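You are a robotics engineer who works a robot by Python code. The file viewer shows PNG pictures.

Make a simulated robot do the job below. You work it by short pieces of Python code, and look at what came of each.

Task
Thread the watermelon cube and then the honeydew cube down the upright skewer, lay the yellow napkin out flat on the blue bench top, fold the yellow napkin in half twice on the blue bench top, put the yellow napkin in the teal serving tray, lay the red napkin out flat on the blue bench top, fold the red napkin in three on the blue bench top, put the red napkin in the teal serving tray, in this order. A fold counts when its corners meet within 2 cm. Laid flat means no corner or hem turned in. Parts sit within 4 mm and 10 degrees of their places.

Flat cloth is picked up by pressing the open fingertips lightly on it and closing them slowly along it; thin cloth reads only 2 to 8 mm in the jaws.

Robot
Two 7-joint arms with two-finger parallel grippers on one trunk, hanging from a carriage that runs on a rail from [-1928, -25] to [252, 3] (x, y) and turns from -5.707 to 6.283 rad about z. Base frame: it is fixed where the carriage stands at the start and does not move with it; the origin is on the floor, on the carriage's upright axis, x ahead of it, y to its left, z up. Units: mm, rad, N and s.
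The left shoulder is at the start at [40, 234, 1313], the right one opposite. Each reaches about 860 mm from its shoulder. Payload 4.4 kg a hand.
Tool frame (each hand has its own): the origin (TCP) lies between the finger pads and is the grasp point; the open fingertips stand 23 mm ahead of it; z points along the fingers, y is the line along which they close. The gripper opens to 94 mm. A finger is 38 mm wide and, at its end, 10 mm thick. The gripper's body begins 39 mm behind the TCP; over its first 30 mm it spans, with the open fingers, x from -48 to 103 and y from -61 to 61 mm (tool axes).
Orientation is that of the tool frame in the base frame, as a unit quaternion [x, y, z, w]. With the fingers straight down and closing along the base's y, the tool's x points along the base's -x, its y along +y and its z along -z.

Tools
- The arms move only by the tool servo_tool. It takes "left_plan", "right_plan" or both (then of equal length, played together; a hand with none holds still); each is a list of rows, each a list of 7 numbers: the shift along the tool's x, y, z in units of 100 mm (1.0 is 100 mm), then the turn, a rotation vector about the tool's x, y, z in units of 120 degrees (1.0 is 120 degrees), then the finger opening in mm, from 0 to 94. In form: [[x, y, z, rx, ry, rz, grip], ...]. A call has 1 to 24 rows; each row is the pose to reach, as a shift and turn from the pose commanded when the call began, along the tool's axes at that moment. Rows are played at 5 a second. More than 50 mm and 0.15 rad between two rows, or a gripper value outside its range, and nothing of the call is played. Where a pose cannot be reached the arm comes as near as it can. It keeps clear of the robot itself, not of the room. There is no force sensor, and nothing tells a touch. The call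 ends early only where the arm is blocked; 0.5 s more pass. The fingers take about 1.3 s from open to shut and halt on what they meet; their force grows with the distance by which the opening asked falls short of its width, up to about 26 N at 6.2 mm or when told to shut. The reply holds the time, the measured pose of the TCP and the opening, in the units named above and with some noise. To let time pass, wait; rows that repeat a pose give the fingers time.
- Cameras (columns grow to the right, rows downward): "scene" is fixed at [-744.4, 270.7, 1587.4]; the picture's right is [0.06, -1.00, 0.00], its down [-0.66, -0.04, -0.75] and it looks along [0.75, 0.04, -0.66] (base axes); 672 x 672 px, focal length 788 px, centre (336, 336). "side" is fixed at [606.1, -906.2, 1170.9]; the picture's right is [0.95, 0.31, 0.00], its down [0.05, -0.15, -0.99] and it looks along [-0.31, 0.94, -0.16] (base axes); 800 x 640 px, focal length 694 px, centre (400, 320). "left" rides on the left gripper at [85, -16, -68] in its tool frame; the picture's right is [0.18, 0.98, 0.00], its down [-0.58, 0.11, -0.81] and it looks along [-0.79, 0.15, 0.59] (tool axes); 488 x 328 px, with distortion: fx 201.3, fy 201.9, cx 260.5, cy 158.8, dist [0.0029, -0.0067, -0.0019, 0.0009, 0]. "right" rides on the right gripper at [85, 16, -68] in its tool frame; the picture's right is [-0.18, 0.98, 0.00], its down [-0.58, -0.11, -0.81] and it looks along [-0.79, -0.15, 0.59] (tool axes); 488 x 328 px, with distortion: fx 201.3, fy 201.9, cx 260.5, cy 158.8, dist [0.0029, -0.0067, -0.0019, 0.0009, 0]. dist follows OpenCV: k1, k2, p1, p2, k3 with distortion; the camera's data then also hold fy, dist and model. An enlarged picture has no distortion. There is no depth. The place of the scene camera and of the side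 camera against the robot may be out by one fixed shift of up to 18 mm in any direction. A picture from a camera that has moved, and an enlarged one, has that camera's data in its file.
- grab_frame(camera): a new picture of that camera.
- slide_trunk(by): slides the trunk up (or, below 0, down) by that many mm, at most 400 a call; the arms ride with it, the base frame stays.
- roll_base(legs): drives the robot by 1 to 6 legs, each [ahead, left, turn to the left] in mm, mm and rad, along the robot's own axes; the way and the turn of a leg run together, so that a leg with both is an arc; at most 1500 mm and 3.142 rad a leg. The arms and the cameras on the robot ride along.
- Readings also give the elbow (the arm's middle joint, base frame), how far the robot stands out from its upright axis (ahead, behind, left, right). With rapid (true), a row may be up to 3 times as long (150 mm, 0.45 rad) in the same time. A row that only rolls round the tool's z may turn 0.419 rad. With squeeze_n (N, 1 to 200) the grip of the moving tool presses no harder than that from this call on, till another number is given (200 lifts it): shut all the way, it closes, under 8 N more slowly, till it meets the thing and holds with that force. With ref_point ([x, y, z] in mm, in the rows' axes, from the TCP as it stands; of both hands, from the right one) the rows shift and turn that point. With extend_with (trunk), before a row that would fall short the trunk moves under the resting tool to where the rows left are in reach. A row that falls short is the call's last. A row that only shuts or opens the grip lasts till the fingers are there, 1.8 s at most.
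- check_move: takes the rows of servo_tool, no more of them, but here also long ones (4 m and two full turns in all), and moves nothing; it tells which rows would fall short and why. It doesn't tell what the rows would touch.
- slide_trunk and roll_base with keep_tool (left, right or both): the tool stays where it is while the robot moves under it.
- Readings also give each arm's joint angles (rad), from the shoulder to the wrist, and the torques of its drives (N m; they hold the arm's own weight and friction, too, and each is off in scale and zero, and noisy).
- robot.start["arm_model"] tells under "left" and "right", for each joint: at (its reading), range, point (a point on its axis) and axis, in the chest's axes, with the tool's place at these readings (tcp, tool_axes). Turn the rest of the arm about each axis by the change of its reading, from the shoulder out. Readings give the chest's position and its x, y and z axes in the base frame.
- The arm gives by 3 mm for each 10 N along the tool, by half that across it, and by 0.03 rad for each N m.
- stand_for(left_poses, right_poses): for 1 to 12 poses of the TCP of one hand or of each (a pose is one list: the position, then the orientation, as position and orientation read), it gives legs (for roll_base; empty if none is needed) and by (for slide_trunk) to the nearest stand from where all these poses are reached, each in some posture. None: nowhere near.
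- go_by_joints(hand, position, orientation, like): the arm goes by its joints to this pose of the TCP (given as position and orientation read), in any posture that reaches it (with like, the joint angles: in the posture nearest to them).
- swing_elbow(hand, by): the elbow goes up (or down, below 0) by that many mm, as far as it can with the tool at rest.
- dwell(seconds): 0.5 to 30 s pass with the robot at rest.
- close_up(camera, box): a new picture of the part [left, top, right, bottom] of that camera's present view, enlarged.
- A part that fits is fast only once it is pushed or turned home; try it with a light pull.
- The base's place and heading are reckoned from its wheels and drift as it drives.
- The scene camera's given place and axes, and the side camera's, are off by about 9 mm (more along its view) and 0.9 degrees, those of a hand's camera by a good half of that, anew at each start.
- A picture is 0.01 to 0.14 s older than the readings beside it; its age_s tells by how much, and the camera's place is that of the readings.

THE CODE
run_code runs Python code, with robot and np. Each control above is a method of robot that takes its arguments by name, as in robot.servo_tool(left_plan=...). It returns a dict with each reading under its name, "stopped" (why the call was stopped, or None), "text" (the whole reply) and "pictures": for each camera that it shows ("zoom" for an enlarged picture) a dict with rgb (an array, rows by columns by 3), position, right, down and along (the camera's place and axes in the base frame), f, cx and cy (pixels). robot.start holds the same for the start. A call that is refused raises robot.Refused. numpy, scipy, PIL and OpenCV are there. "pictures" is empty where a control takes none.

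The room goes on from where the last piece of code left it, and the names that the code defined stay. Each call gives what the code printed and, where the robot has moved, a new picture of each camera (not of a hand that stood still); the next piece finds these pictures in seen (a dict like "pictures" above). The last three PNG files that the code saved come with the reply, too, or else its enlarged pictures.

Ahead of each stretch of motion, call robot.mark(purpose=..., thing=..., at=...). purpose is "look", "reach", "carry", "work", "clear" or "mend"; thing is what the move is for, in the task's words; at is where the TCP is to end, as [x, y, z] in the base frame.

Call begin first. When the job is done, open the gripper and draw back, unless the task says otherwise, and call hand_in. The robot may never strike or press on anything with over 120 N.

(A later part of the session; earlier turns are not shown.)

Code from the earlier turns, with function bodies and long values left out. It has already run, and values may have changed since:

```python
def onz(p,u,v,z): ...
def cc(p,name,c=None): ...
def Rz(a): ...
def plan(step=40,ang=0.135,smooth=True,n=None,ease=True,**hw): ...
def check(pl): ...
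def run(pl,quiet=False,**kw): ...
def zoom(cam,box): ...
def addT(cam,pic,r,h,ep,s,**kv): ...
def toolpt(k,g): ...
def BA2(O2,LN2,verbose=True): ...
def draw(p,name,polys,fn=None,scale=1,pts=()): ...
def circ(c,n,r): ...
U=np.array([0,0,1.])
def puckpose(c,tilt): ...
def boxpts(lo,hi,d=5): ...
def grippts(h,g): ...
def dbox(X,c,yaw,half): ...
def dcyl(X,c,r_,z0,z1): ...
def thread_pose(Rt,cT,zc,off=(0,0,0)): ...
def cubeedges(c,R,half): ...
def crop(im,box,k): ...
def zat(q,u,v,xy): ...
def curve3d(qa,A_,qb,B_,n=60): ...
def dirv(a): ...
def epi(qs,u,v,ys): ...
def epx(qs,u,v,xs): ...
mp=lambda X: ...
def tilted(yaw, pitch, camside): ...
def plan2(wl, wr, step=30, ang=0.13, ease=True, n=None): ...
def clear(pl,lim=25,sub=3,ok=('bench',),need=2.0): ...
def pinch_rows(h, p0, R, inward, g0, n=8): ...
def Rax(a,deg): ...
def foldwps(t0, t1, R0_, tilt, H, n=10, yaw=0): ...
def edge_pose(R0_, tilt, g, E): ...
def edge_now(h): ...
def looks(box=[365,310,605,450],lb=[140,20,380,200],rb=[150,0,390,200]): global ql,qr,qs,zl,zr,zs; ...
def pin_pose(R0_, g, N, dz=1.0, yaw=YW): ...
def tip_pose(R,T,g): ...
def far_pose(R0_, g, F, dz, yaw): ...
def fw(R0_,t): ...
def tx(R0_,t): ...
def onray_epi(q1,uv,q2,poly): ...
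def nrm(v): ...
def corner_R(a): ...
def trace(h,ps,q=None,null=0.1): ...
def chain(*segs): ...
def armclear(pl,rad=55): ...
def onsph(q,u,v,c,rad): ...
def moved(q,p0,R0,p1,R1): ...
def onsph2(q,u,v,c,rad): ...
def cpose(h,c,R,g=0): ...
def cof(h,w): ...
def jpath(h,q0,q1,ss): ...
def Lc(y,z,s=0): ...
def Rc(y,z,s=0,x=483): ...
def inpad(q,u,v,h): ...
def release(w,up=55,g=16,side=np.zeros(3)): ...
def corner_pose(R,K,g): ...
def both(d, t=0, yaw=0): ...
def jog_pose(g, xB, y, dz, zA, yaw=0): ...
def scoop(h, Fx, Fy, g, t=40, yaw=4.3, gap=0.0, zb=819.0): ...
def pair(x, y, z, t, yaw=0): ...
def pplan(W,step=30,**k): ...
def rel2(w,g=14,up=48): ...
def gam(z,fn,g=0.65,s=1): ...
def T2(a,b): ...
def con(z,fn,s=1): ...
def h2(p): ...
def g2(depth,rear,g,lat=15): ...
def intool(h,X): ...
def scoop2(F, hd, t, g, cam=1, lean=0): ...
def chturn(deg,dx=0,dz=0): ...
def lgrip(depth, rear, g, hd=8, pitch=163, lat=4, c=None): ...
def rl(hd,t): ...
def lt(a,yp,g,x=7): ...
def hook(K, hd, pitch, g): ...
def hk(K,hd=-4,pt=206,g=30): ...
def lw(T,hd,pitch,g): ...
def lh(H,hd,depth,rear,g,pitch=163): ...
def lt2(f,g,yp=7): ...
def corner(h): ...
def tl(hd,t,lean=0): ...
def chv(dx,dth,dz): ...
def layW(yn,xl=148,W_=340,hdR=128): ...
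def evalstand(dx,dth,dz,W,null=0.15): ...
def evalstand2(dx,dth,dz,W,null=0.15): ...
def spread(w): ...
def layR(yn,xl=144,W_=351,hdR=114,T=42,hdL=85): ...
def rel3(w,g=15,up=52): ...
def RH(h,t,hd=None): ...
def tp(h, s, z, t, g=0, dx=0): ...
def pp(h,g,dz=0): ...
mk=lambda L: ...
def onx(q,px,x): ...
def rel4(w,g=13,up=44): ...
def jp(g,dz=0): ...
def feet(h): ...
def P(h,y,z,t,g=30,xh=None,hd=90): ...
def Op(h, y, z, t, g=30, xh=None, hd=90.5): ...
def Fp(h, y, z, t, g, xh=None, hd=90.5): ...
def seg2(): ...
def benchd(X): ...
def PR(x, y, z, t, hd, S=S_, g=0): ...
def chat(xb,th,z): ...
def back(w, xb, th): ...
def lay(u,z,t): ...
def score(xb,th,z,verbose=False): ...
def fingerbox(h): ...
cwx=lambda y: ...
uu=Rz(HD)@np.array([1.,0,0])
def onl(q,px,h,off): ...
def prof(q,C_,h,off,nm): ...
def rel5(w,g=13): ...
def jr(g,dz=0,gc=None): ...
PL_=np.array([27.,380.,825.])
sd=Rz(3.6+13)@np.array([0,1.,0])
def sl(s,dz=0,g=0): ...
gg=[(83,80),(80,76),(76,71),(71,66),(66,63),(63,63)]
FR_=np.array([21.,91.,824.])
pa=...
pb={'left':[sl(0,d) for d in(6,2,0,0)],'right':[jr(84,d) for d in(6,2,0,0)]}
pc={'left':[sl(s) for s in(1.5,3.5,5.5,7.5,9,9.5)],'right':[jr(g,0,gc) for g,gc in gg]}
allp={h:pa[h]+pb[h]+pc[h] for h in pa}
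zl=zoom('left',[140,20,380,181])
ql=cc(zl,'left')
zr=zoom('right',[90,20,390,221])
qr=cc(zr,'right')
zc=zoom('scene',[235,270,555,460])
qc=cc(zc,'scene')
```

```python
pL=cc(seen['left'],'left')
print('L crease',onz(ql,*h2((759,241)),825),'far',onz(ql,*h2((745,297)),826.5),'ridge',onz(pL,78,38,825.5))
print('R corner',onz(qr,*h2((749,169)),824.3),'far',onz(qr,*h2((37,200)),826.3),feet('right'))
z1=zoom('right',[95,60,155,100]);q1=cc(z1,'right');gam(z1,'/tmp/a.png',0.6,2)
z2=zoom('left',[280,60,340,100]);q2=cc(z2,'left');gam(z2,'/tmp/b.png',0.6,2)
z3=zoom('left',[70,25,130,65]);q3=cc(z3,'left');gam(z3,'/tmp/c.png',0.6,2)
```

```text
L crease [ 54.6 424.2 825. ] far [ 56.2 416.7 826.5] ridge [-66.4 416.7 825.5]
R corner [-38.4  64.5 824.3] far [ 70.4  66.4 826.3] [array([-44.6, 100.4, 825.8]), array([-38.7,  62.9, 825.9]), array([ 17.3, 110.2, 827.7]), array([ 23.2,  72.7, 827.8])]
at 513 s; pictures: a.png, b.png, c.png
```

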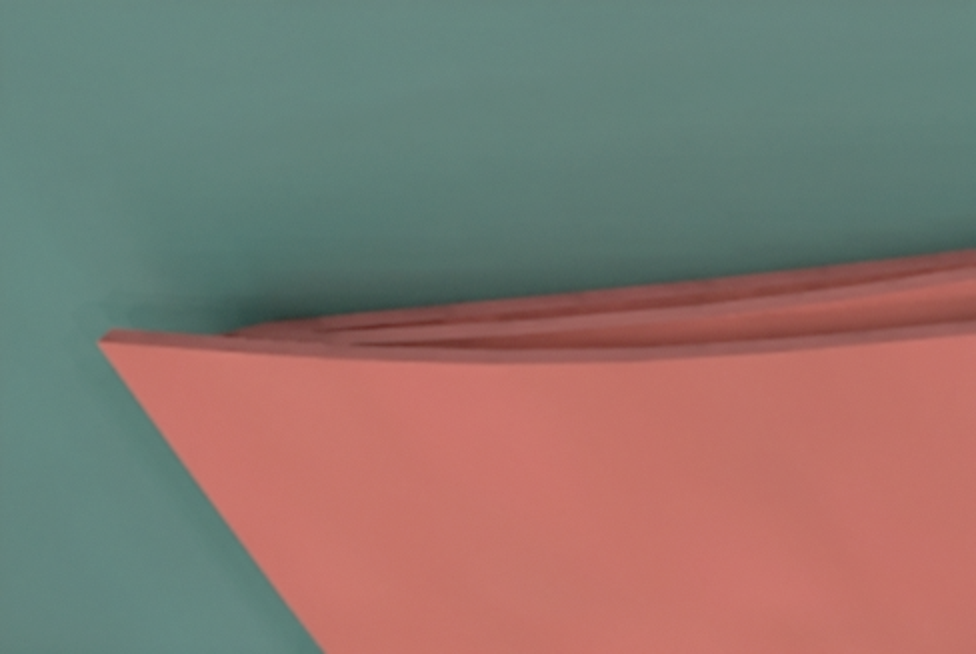

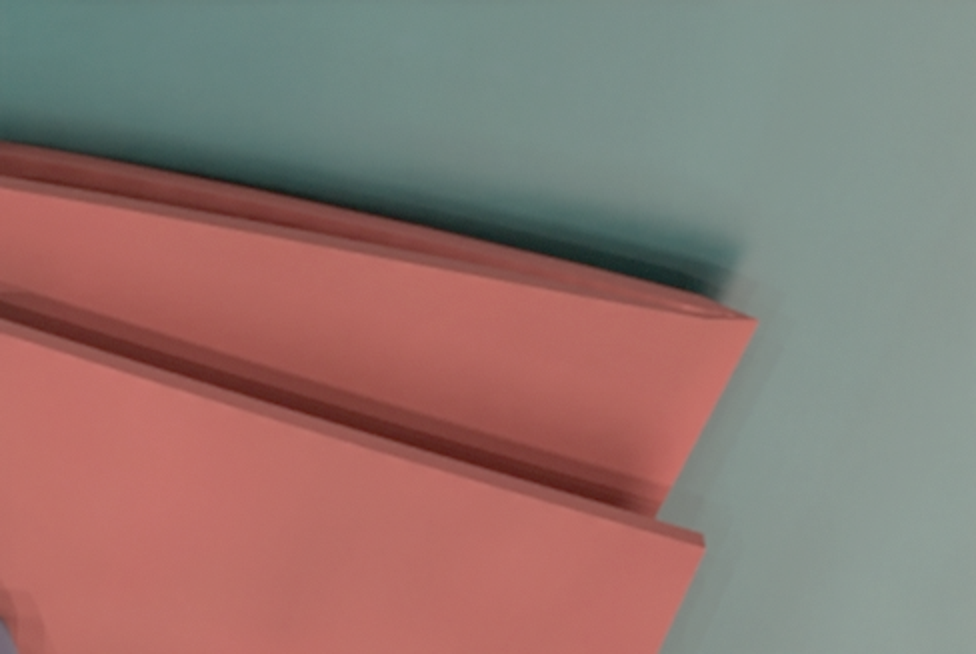

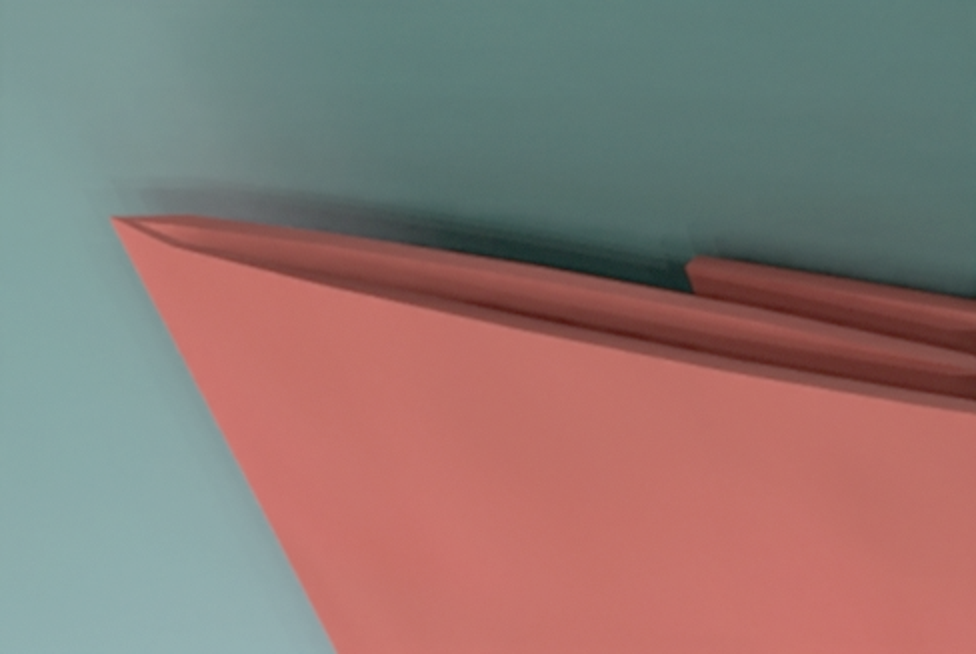

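```python
pl={'left':[sl(s,0.8) for s in(10.5,12,13.5,14.5,15)],'right':[jr(g,0.8,gc) for g,gc in((64,69),(68,74),(73,79),(78,80),(80,80))]}
r=run(pl)
z1=zoom('right',[70,50,150,104]);q1=cc(z1,'right');gam(z1,'/tmp/a.png',0.6,2)
z2=zoom('left',[280,60,340,100]);q2=cc(z2,'left');gam(z2,'/tmp/b.png',0.6,2)
z3=zoom('right',[270,50,370,117]);q3=cc(z3,'right');gam(z3,'/tmp/c.png',0.6,2)
```

```text
left [ 24.6 394.4 850.6] dev [1.9 0.  1.8] 0.007 grip 0.0 q [ 0.21  0.53 -0.9   1.36  0.55 -1.13 -1.42] elb [-259.6, 403.6, 1178.0]
right [-18.4  86.  848.8] dev [0.8 1.4 2.3] 0.003 grip 78.8 q [ 0.16  0.24 -1.47  1.5   0.16 -1.28  0.27] elb [94.4, -195.3, 1132.6]
t 513.9 chest [-149.4, -2.3, 1499.7] stopped None
at 514 s; pictures: scene, right, left, side, a.png, b.png, c.png
```

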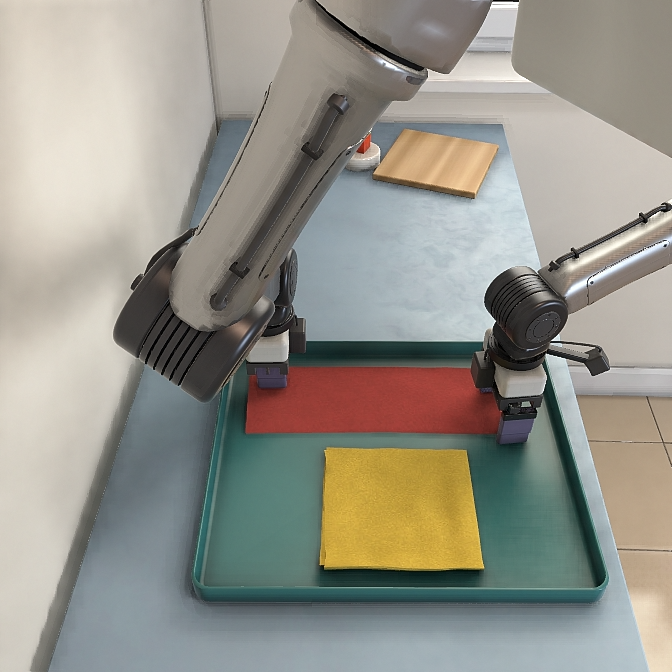

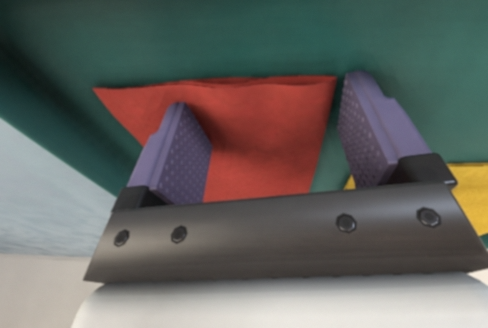

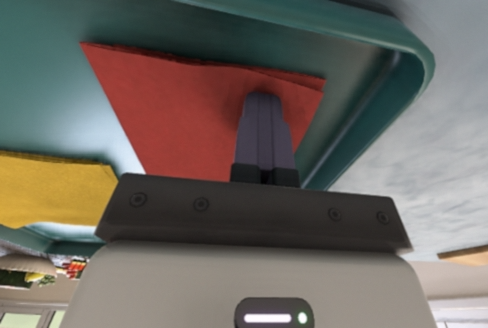

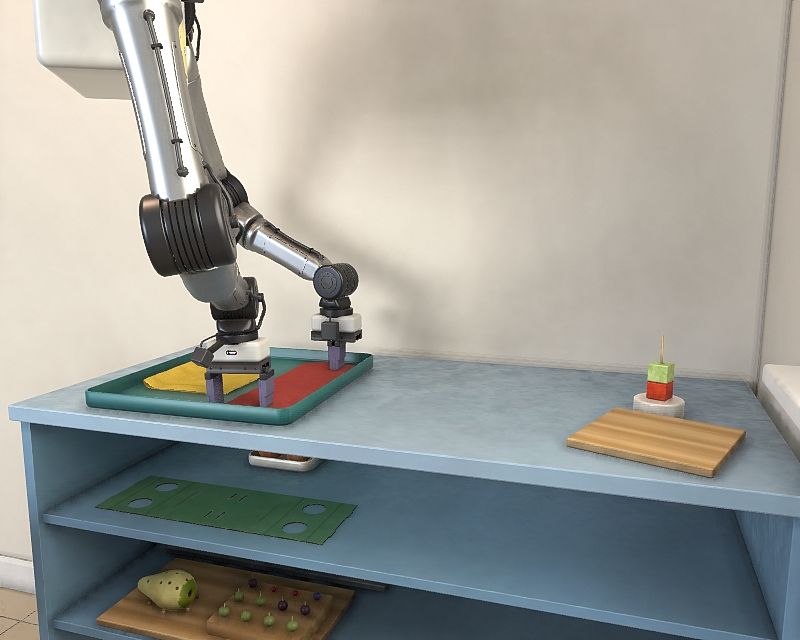

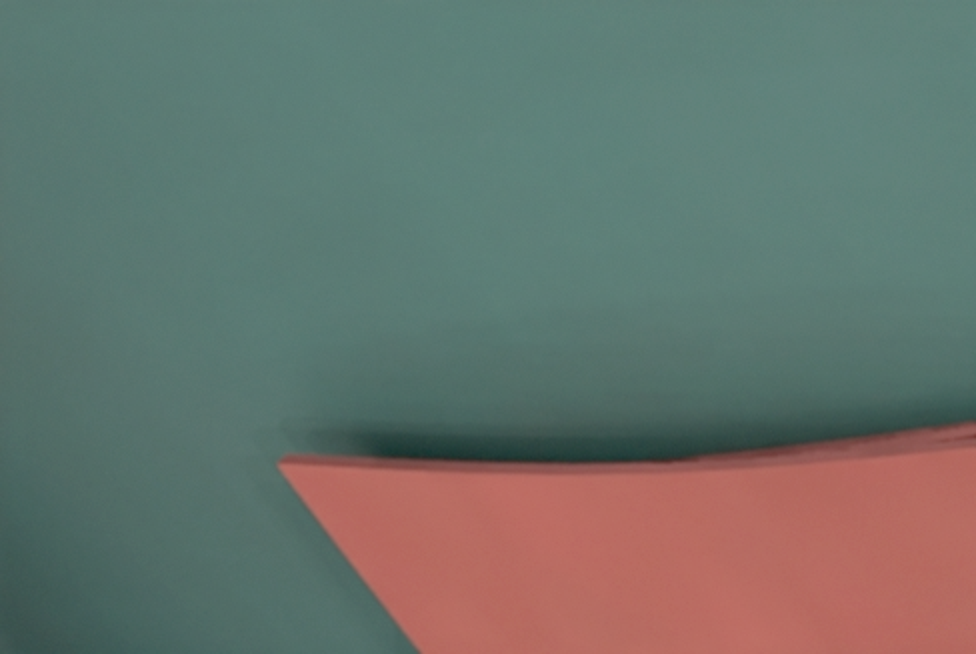

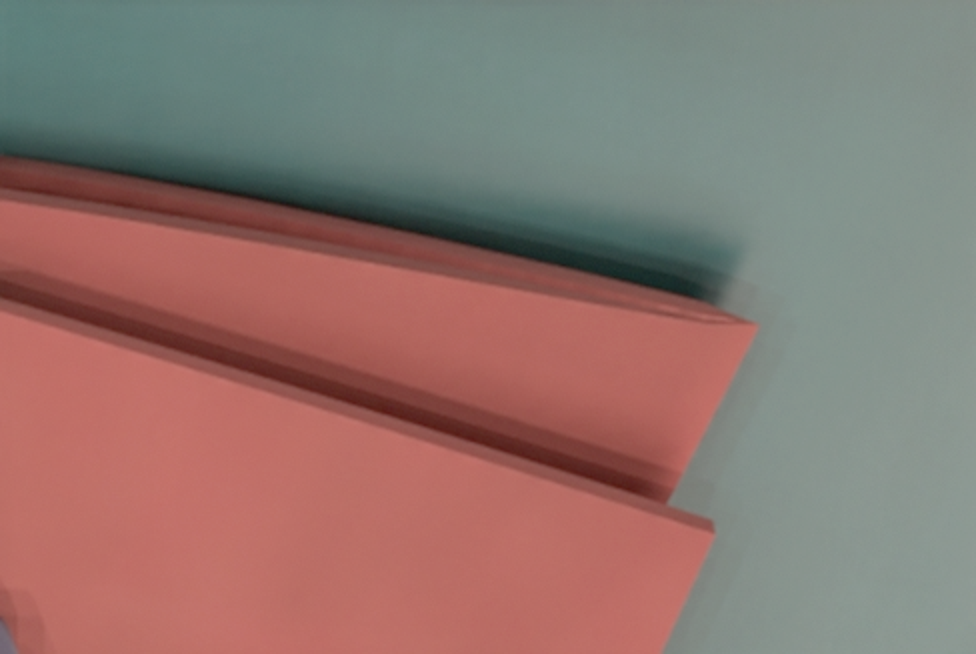

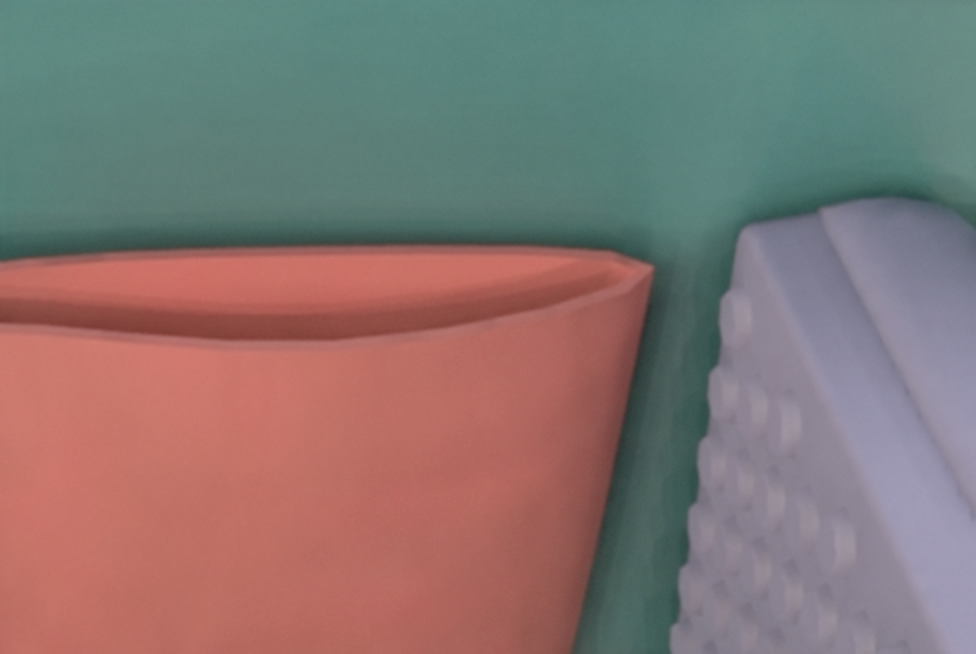

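```python
pl={'left':[sl(15,d,g) for d,g in((4,0),(11,4),(22,10),(34,16),(42,22))],'right':[jr(80,d) for d in(4,11,22,34,42)]}
robot.mark(purpose='clear',thing='red napkin',at=pl['left'][-1][0].tolist())
r=run(pl)
zl=zoom('left',[120,0,340,148]);ql=cc(zl,'left');zr=zoom('right',[130,0,350,148]);qr=cc(zr,'right');gam(zl,'/tmp/b.png',0.6,2);gam(zr,'/tmp/c.png',0.6,2)
zc=zoom('scene',[235,270,555,460]);qc=cc(zc,'scene');gam(zc,'/tmp/a.png',0.8,2)
```

```text
left [ 23.9 394.9 889. ] dev [ 1.2  0.5 -1. ] 0.003 grip 22.0 q [ 0.19  0.58 -0.87  1.52  0.55 -1.23 -1.38] elb [-274.1, 417.9, 1183.2]
right [-20.6  85.3 887.9] dev [-1.4  0.7  0.2] 0.005 grip 79.0 q [ 0.17  0.28 -1.48  1.65  0.17 -1.4   0.29] elb [105.3, -203.3, 1137.4]
t 515.4 chest [-149.9, -2.5, 1499.9] stopped None
at 515 s; pictures: scene, right, left, side, b.png, c.png, a.png
```

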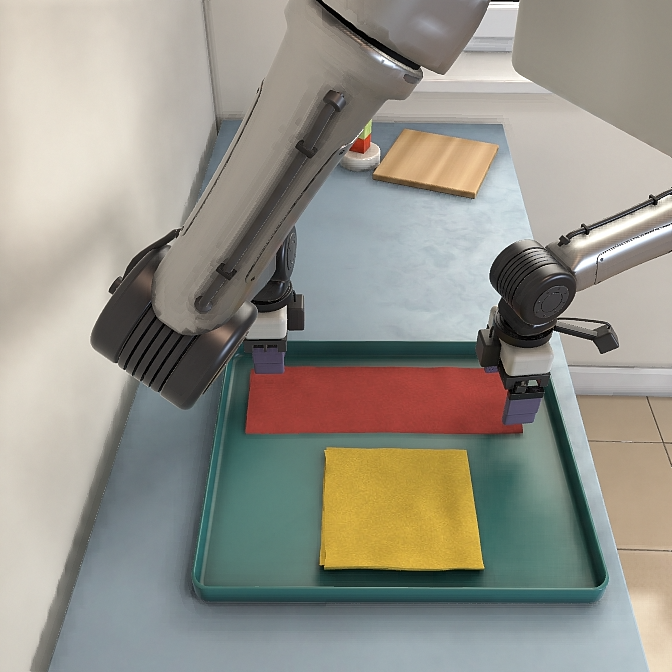

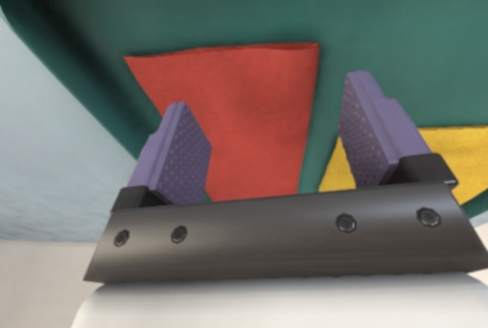

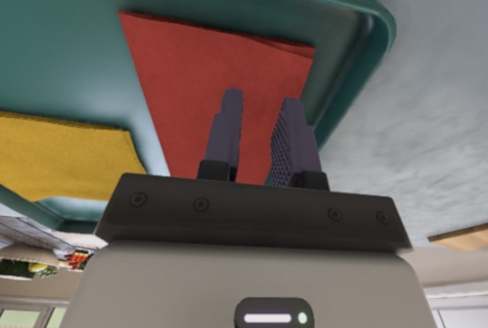

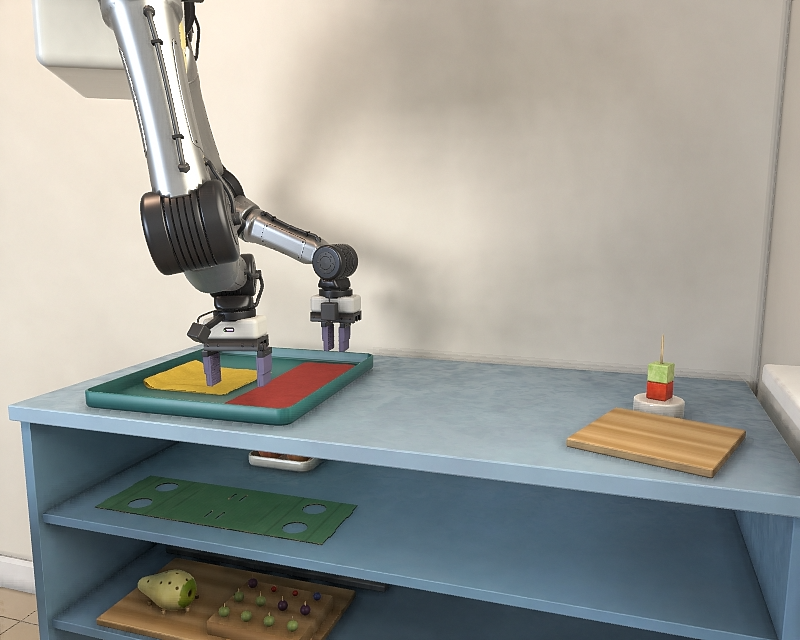

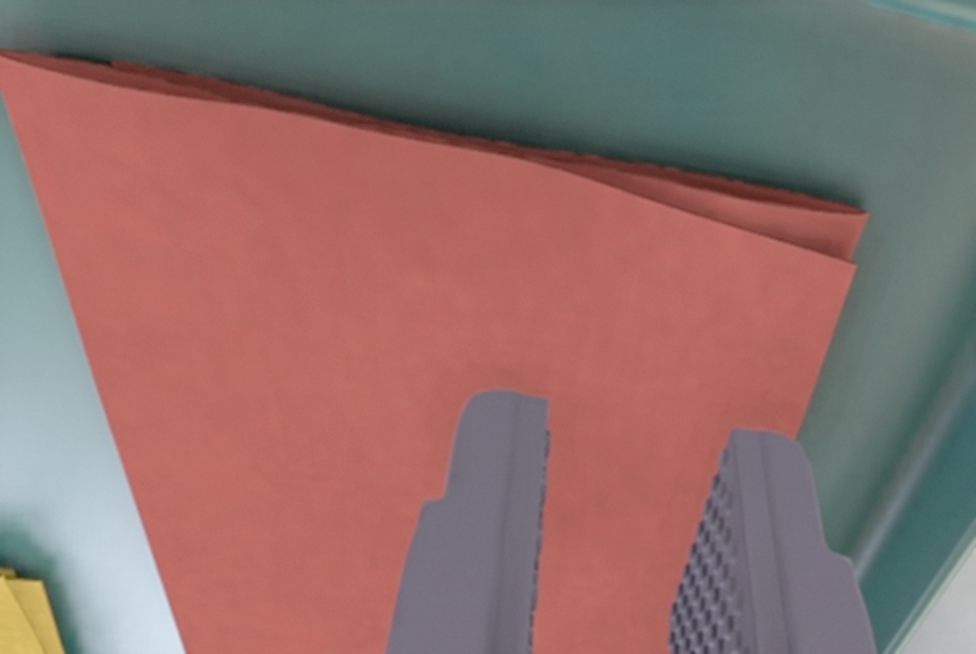

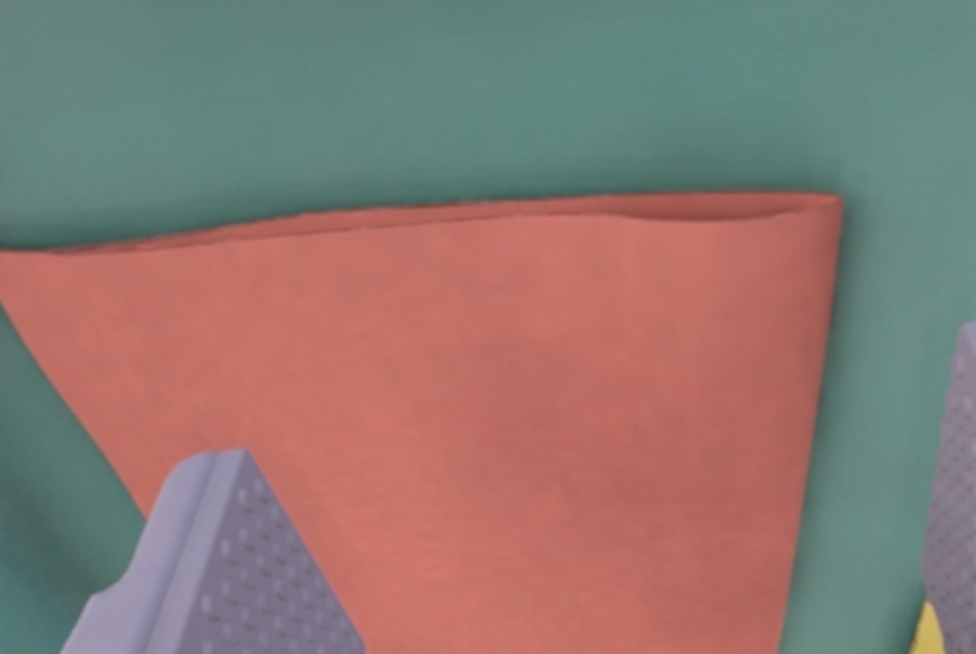

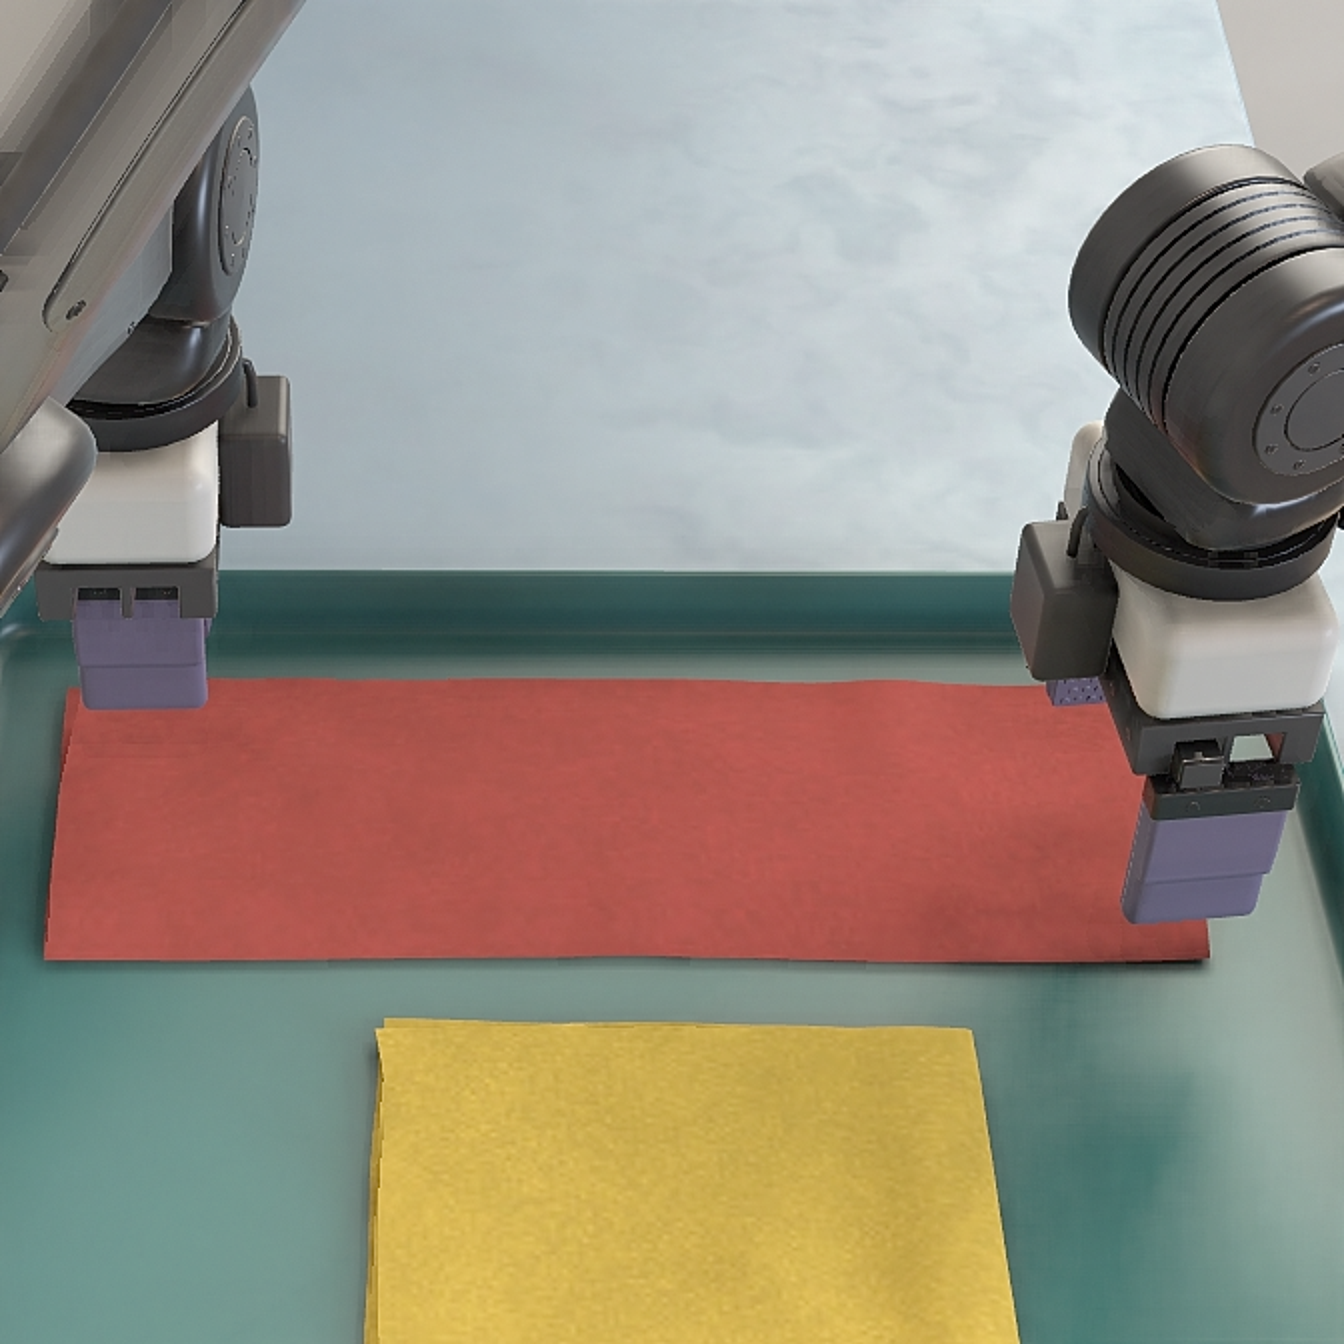

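```python
pL=cc(seen['left'],'left');pR=cc(seen['right'],'right')
print('L crease',onz(ql,*h2((868,213)),825),'far',onz(ql,*h2((856,264)),826.5),'corner',onz(ql,*h2((111,62)),824.3),'ridge',onz(pL,118,11.5,825.5))
print('R ridge',onz(qr,*h2((843,198)),826),'far',onz(pR,123,57,826.3))
z1=zoom('right',[110,35,170,75]);q1=cc(z1,'right');gam(z1,'/tmp/a.png',0.6,2)
z2=zoom('left',[275,30,335,70]);q2=cc(z2,'left');gam(z2,'/tmp/b.png',0.6,2)
z3=zoom('side',[255,375,345,420]);q3=cc(z3,'side');gam(z3,'/tmp/c.png',0.7)
```

```text
L crease [ 53.4 428.7 825. ] far [ 54.6 421.7 826.5] corner [-53.8 421.8 824.3] ridge [-68.3 419.8 825.5]
R ridge [-51.7  67.  826. ] far [ 73.8  71.5 826.3]
at 515 s; pictures: a.png, b.png, c.png
```

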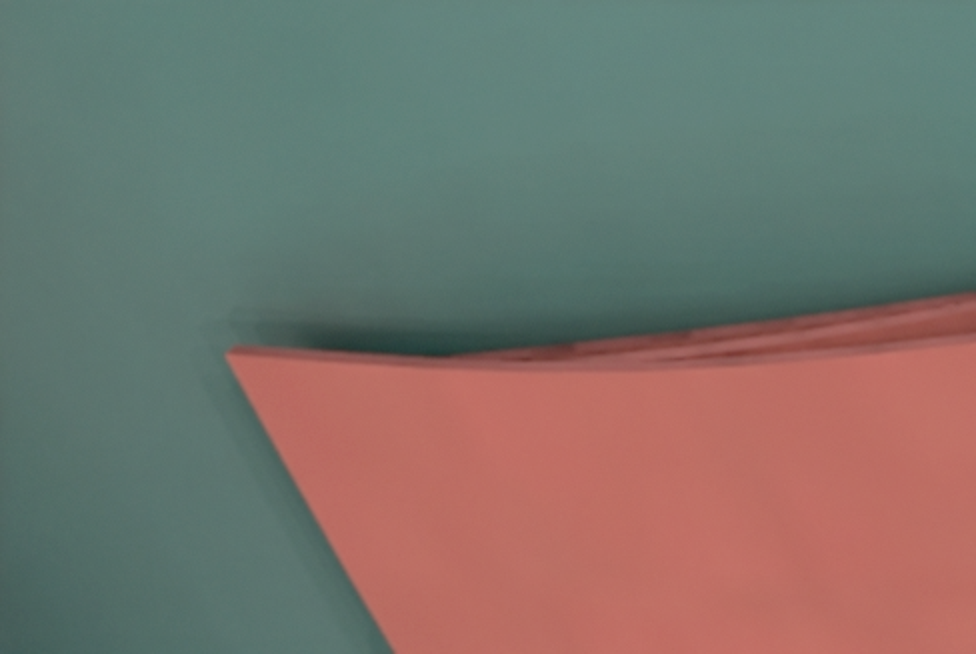

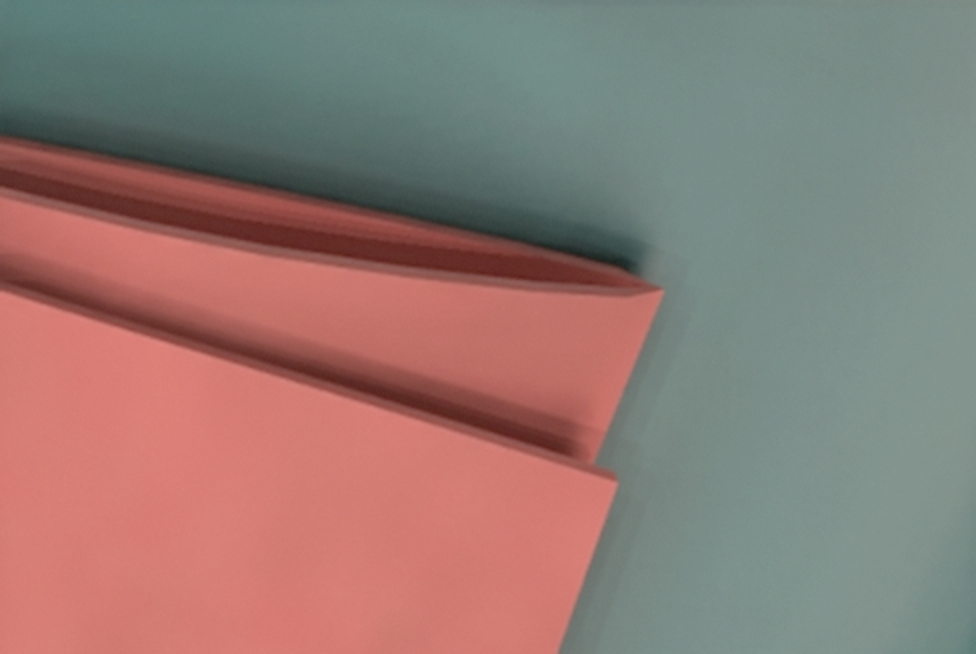

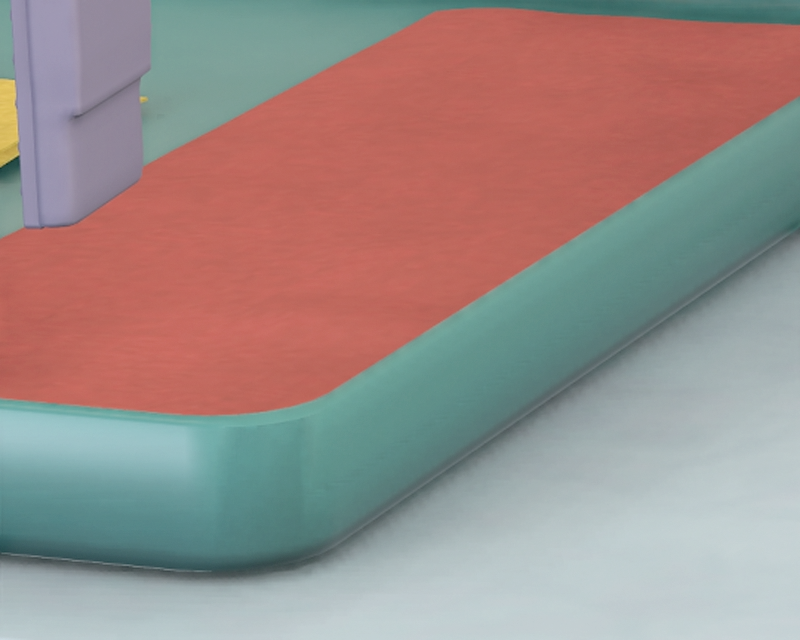

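```python
W=[[(w[0],w[1],g) for w,g in zip(lay(-100,930,8),(50,80))],[(w[0],w[1],80) for w in lay(-115,985,18)]]
pl=pplan(W,step=24,ang=0.1);clear(pl,lim=45,ok=());armclear(pl,72)
robot.mark(purpose='clear',thing='red napkin',at=pl['left'][-1][0].tolist())
r=run(pl)
zc=zoom('scene',[185,320,625,610]);qc=cc(zc,'scene');gam(zc,'/tmp/a.png',0.9,2)
zs=zoom('side',[610,325,710,425]);qs=cc(zs,'side');gam(zs,'/tmp/b.png',1)
zs2=zoom('side',[75,325,385,435]);gam(zs2,'/tmp/c.png',0.9)
```

```text
left clearances {'tray': (37.8, 2)}
right clearances {'tray': (30.7, 2)}
left margin 0.43 err 0.0 dq 0.09 end [-0.05  0.93 -0.76  2.08  0.47 -1.05 -1.16] forearm {'wally': (52, 7)}
right margin 0.12 err 0.0 dq 0.09 end [ 0.15  0.27 -1.52  2.01 -0.12 -1.88  0.41] forearm {}
left [ -39.5  391.7 1006.9] dev [-1.2  1.2  0. ] 0.005 grip 79.7 q [-0.07  0.92 -0.73  2.08  0.47 -1.06 -1.18] elb [-392.6, 461.3, 1254.9]
right [ -20.6   79.9 1008.4] dev [-1.8 -0.2  1.5] 0.003 grip 79.0 q [ 0.17  0.27 -1.54  2.01 -0.1  -1.89  0.45] elb [100.9, -200.5, 1134.8]
t 517.5 chest [-149.8, -2.5, 1500.1] stopped None
at 518 s; pictures: scene, right, left, side, a.png, b.png, c.png
```

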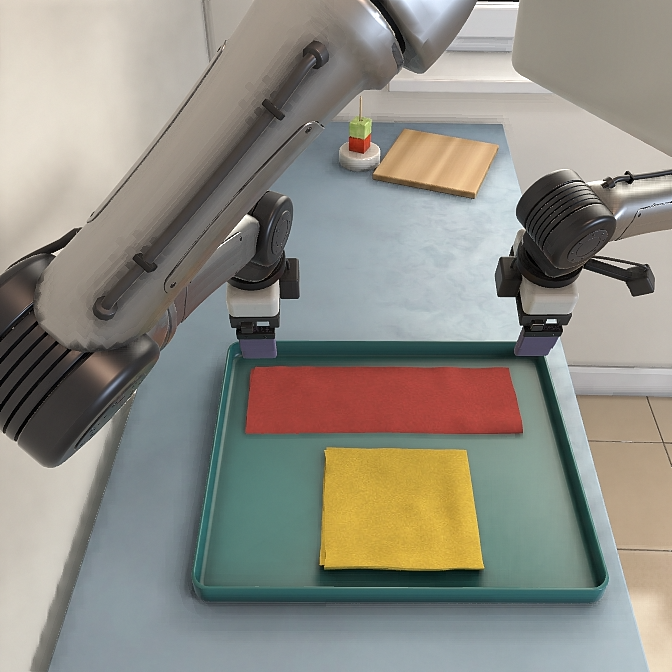

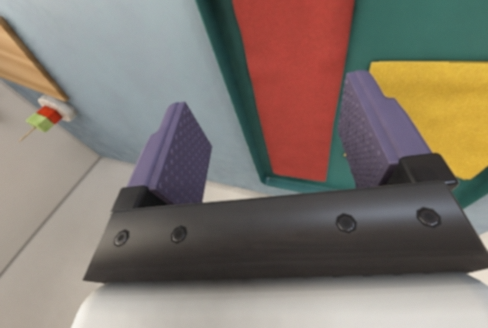

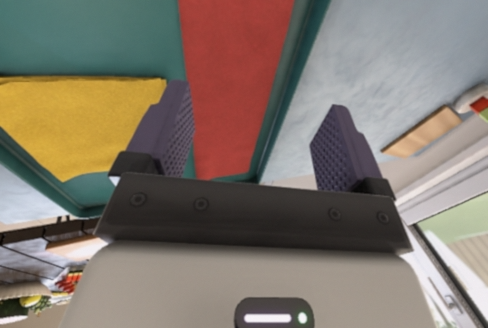

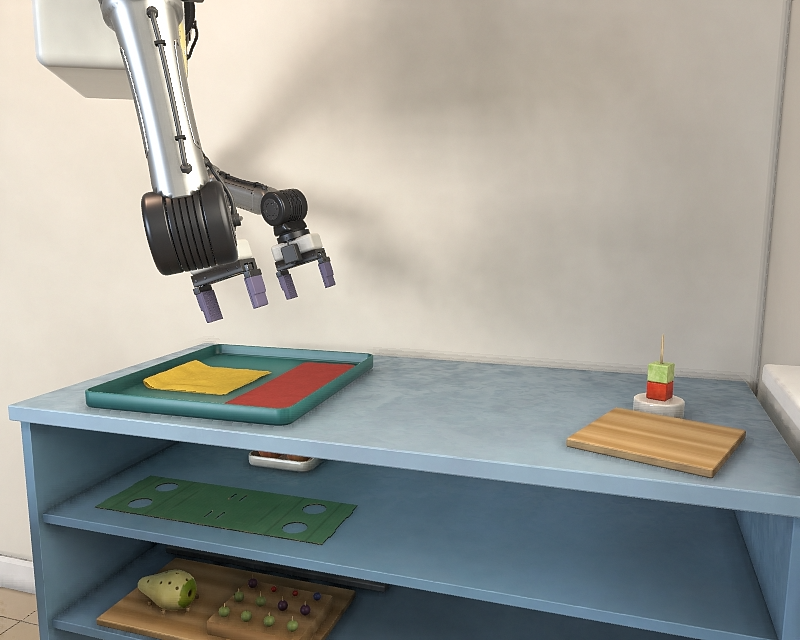

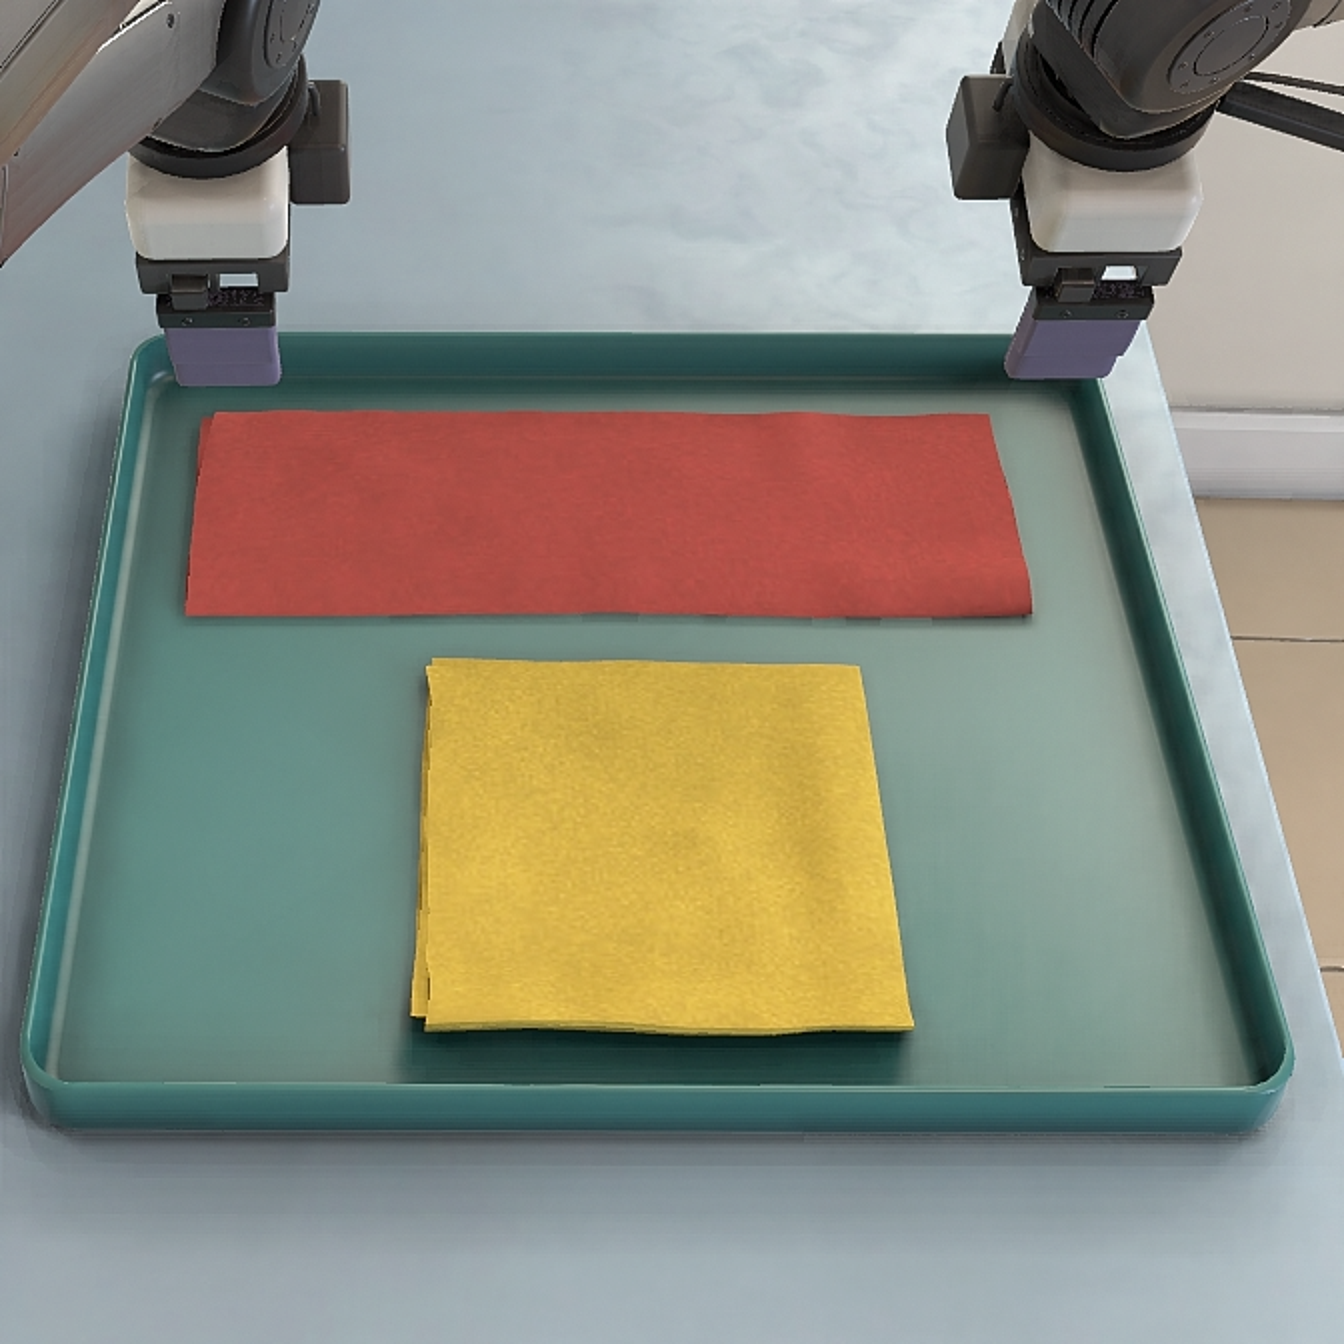

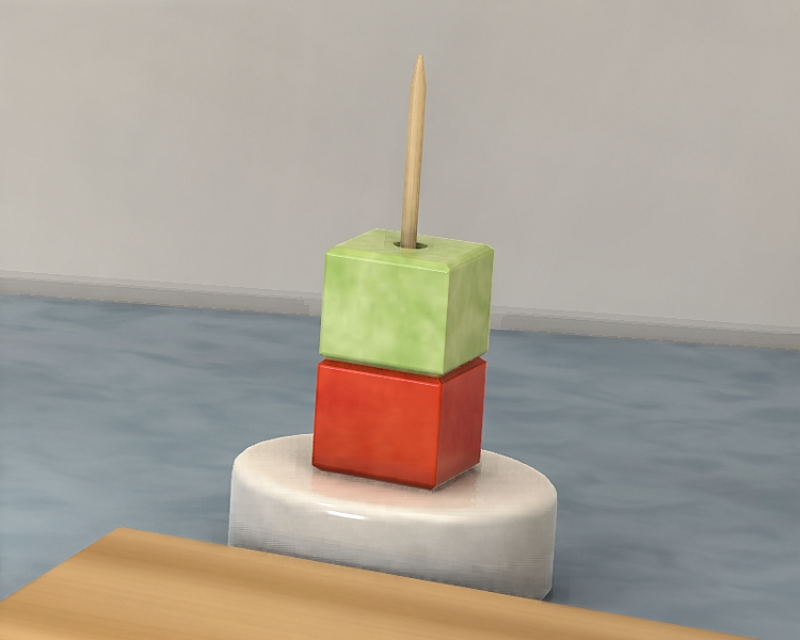

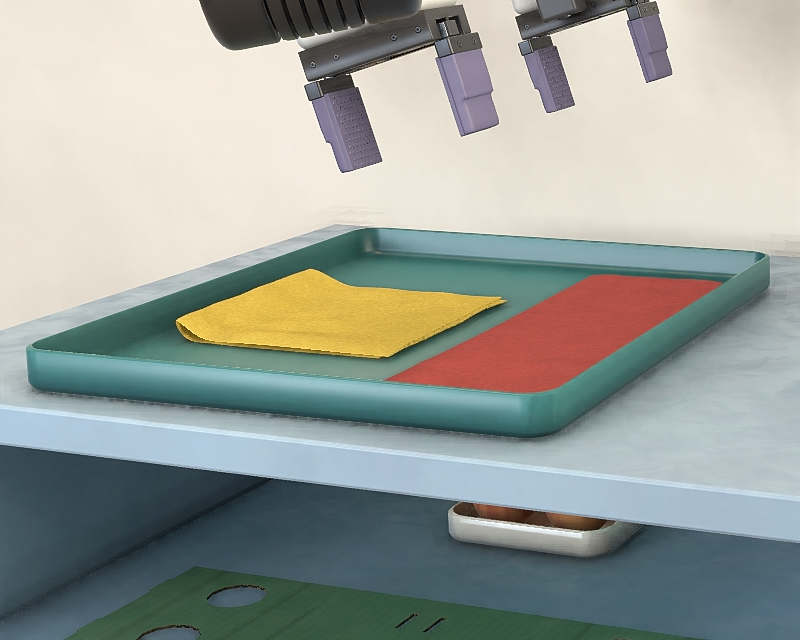

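Request:
hand_in()

```text
Handed in.
```

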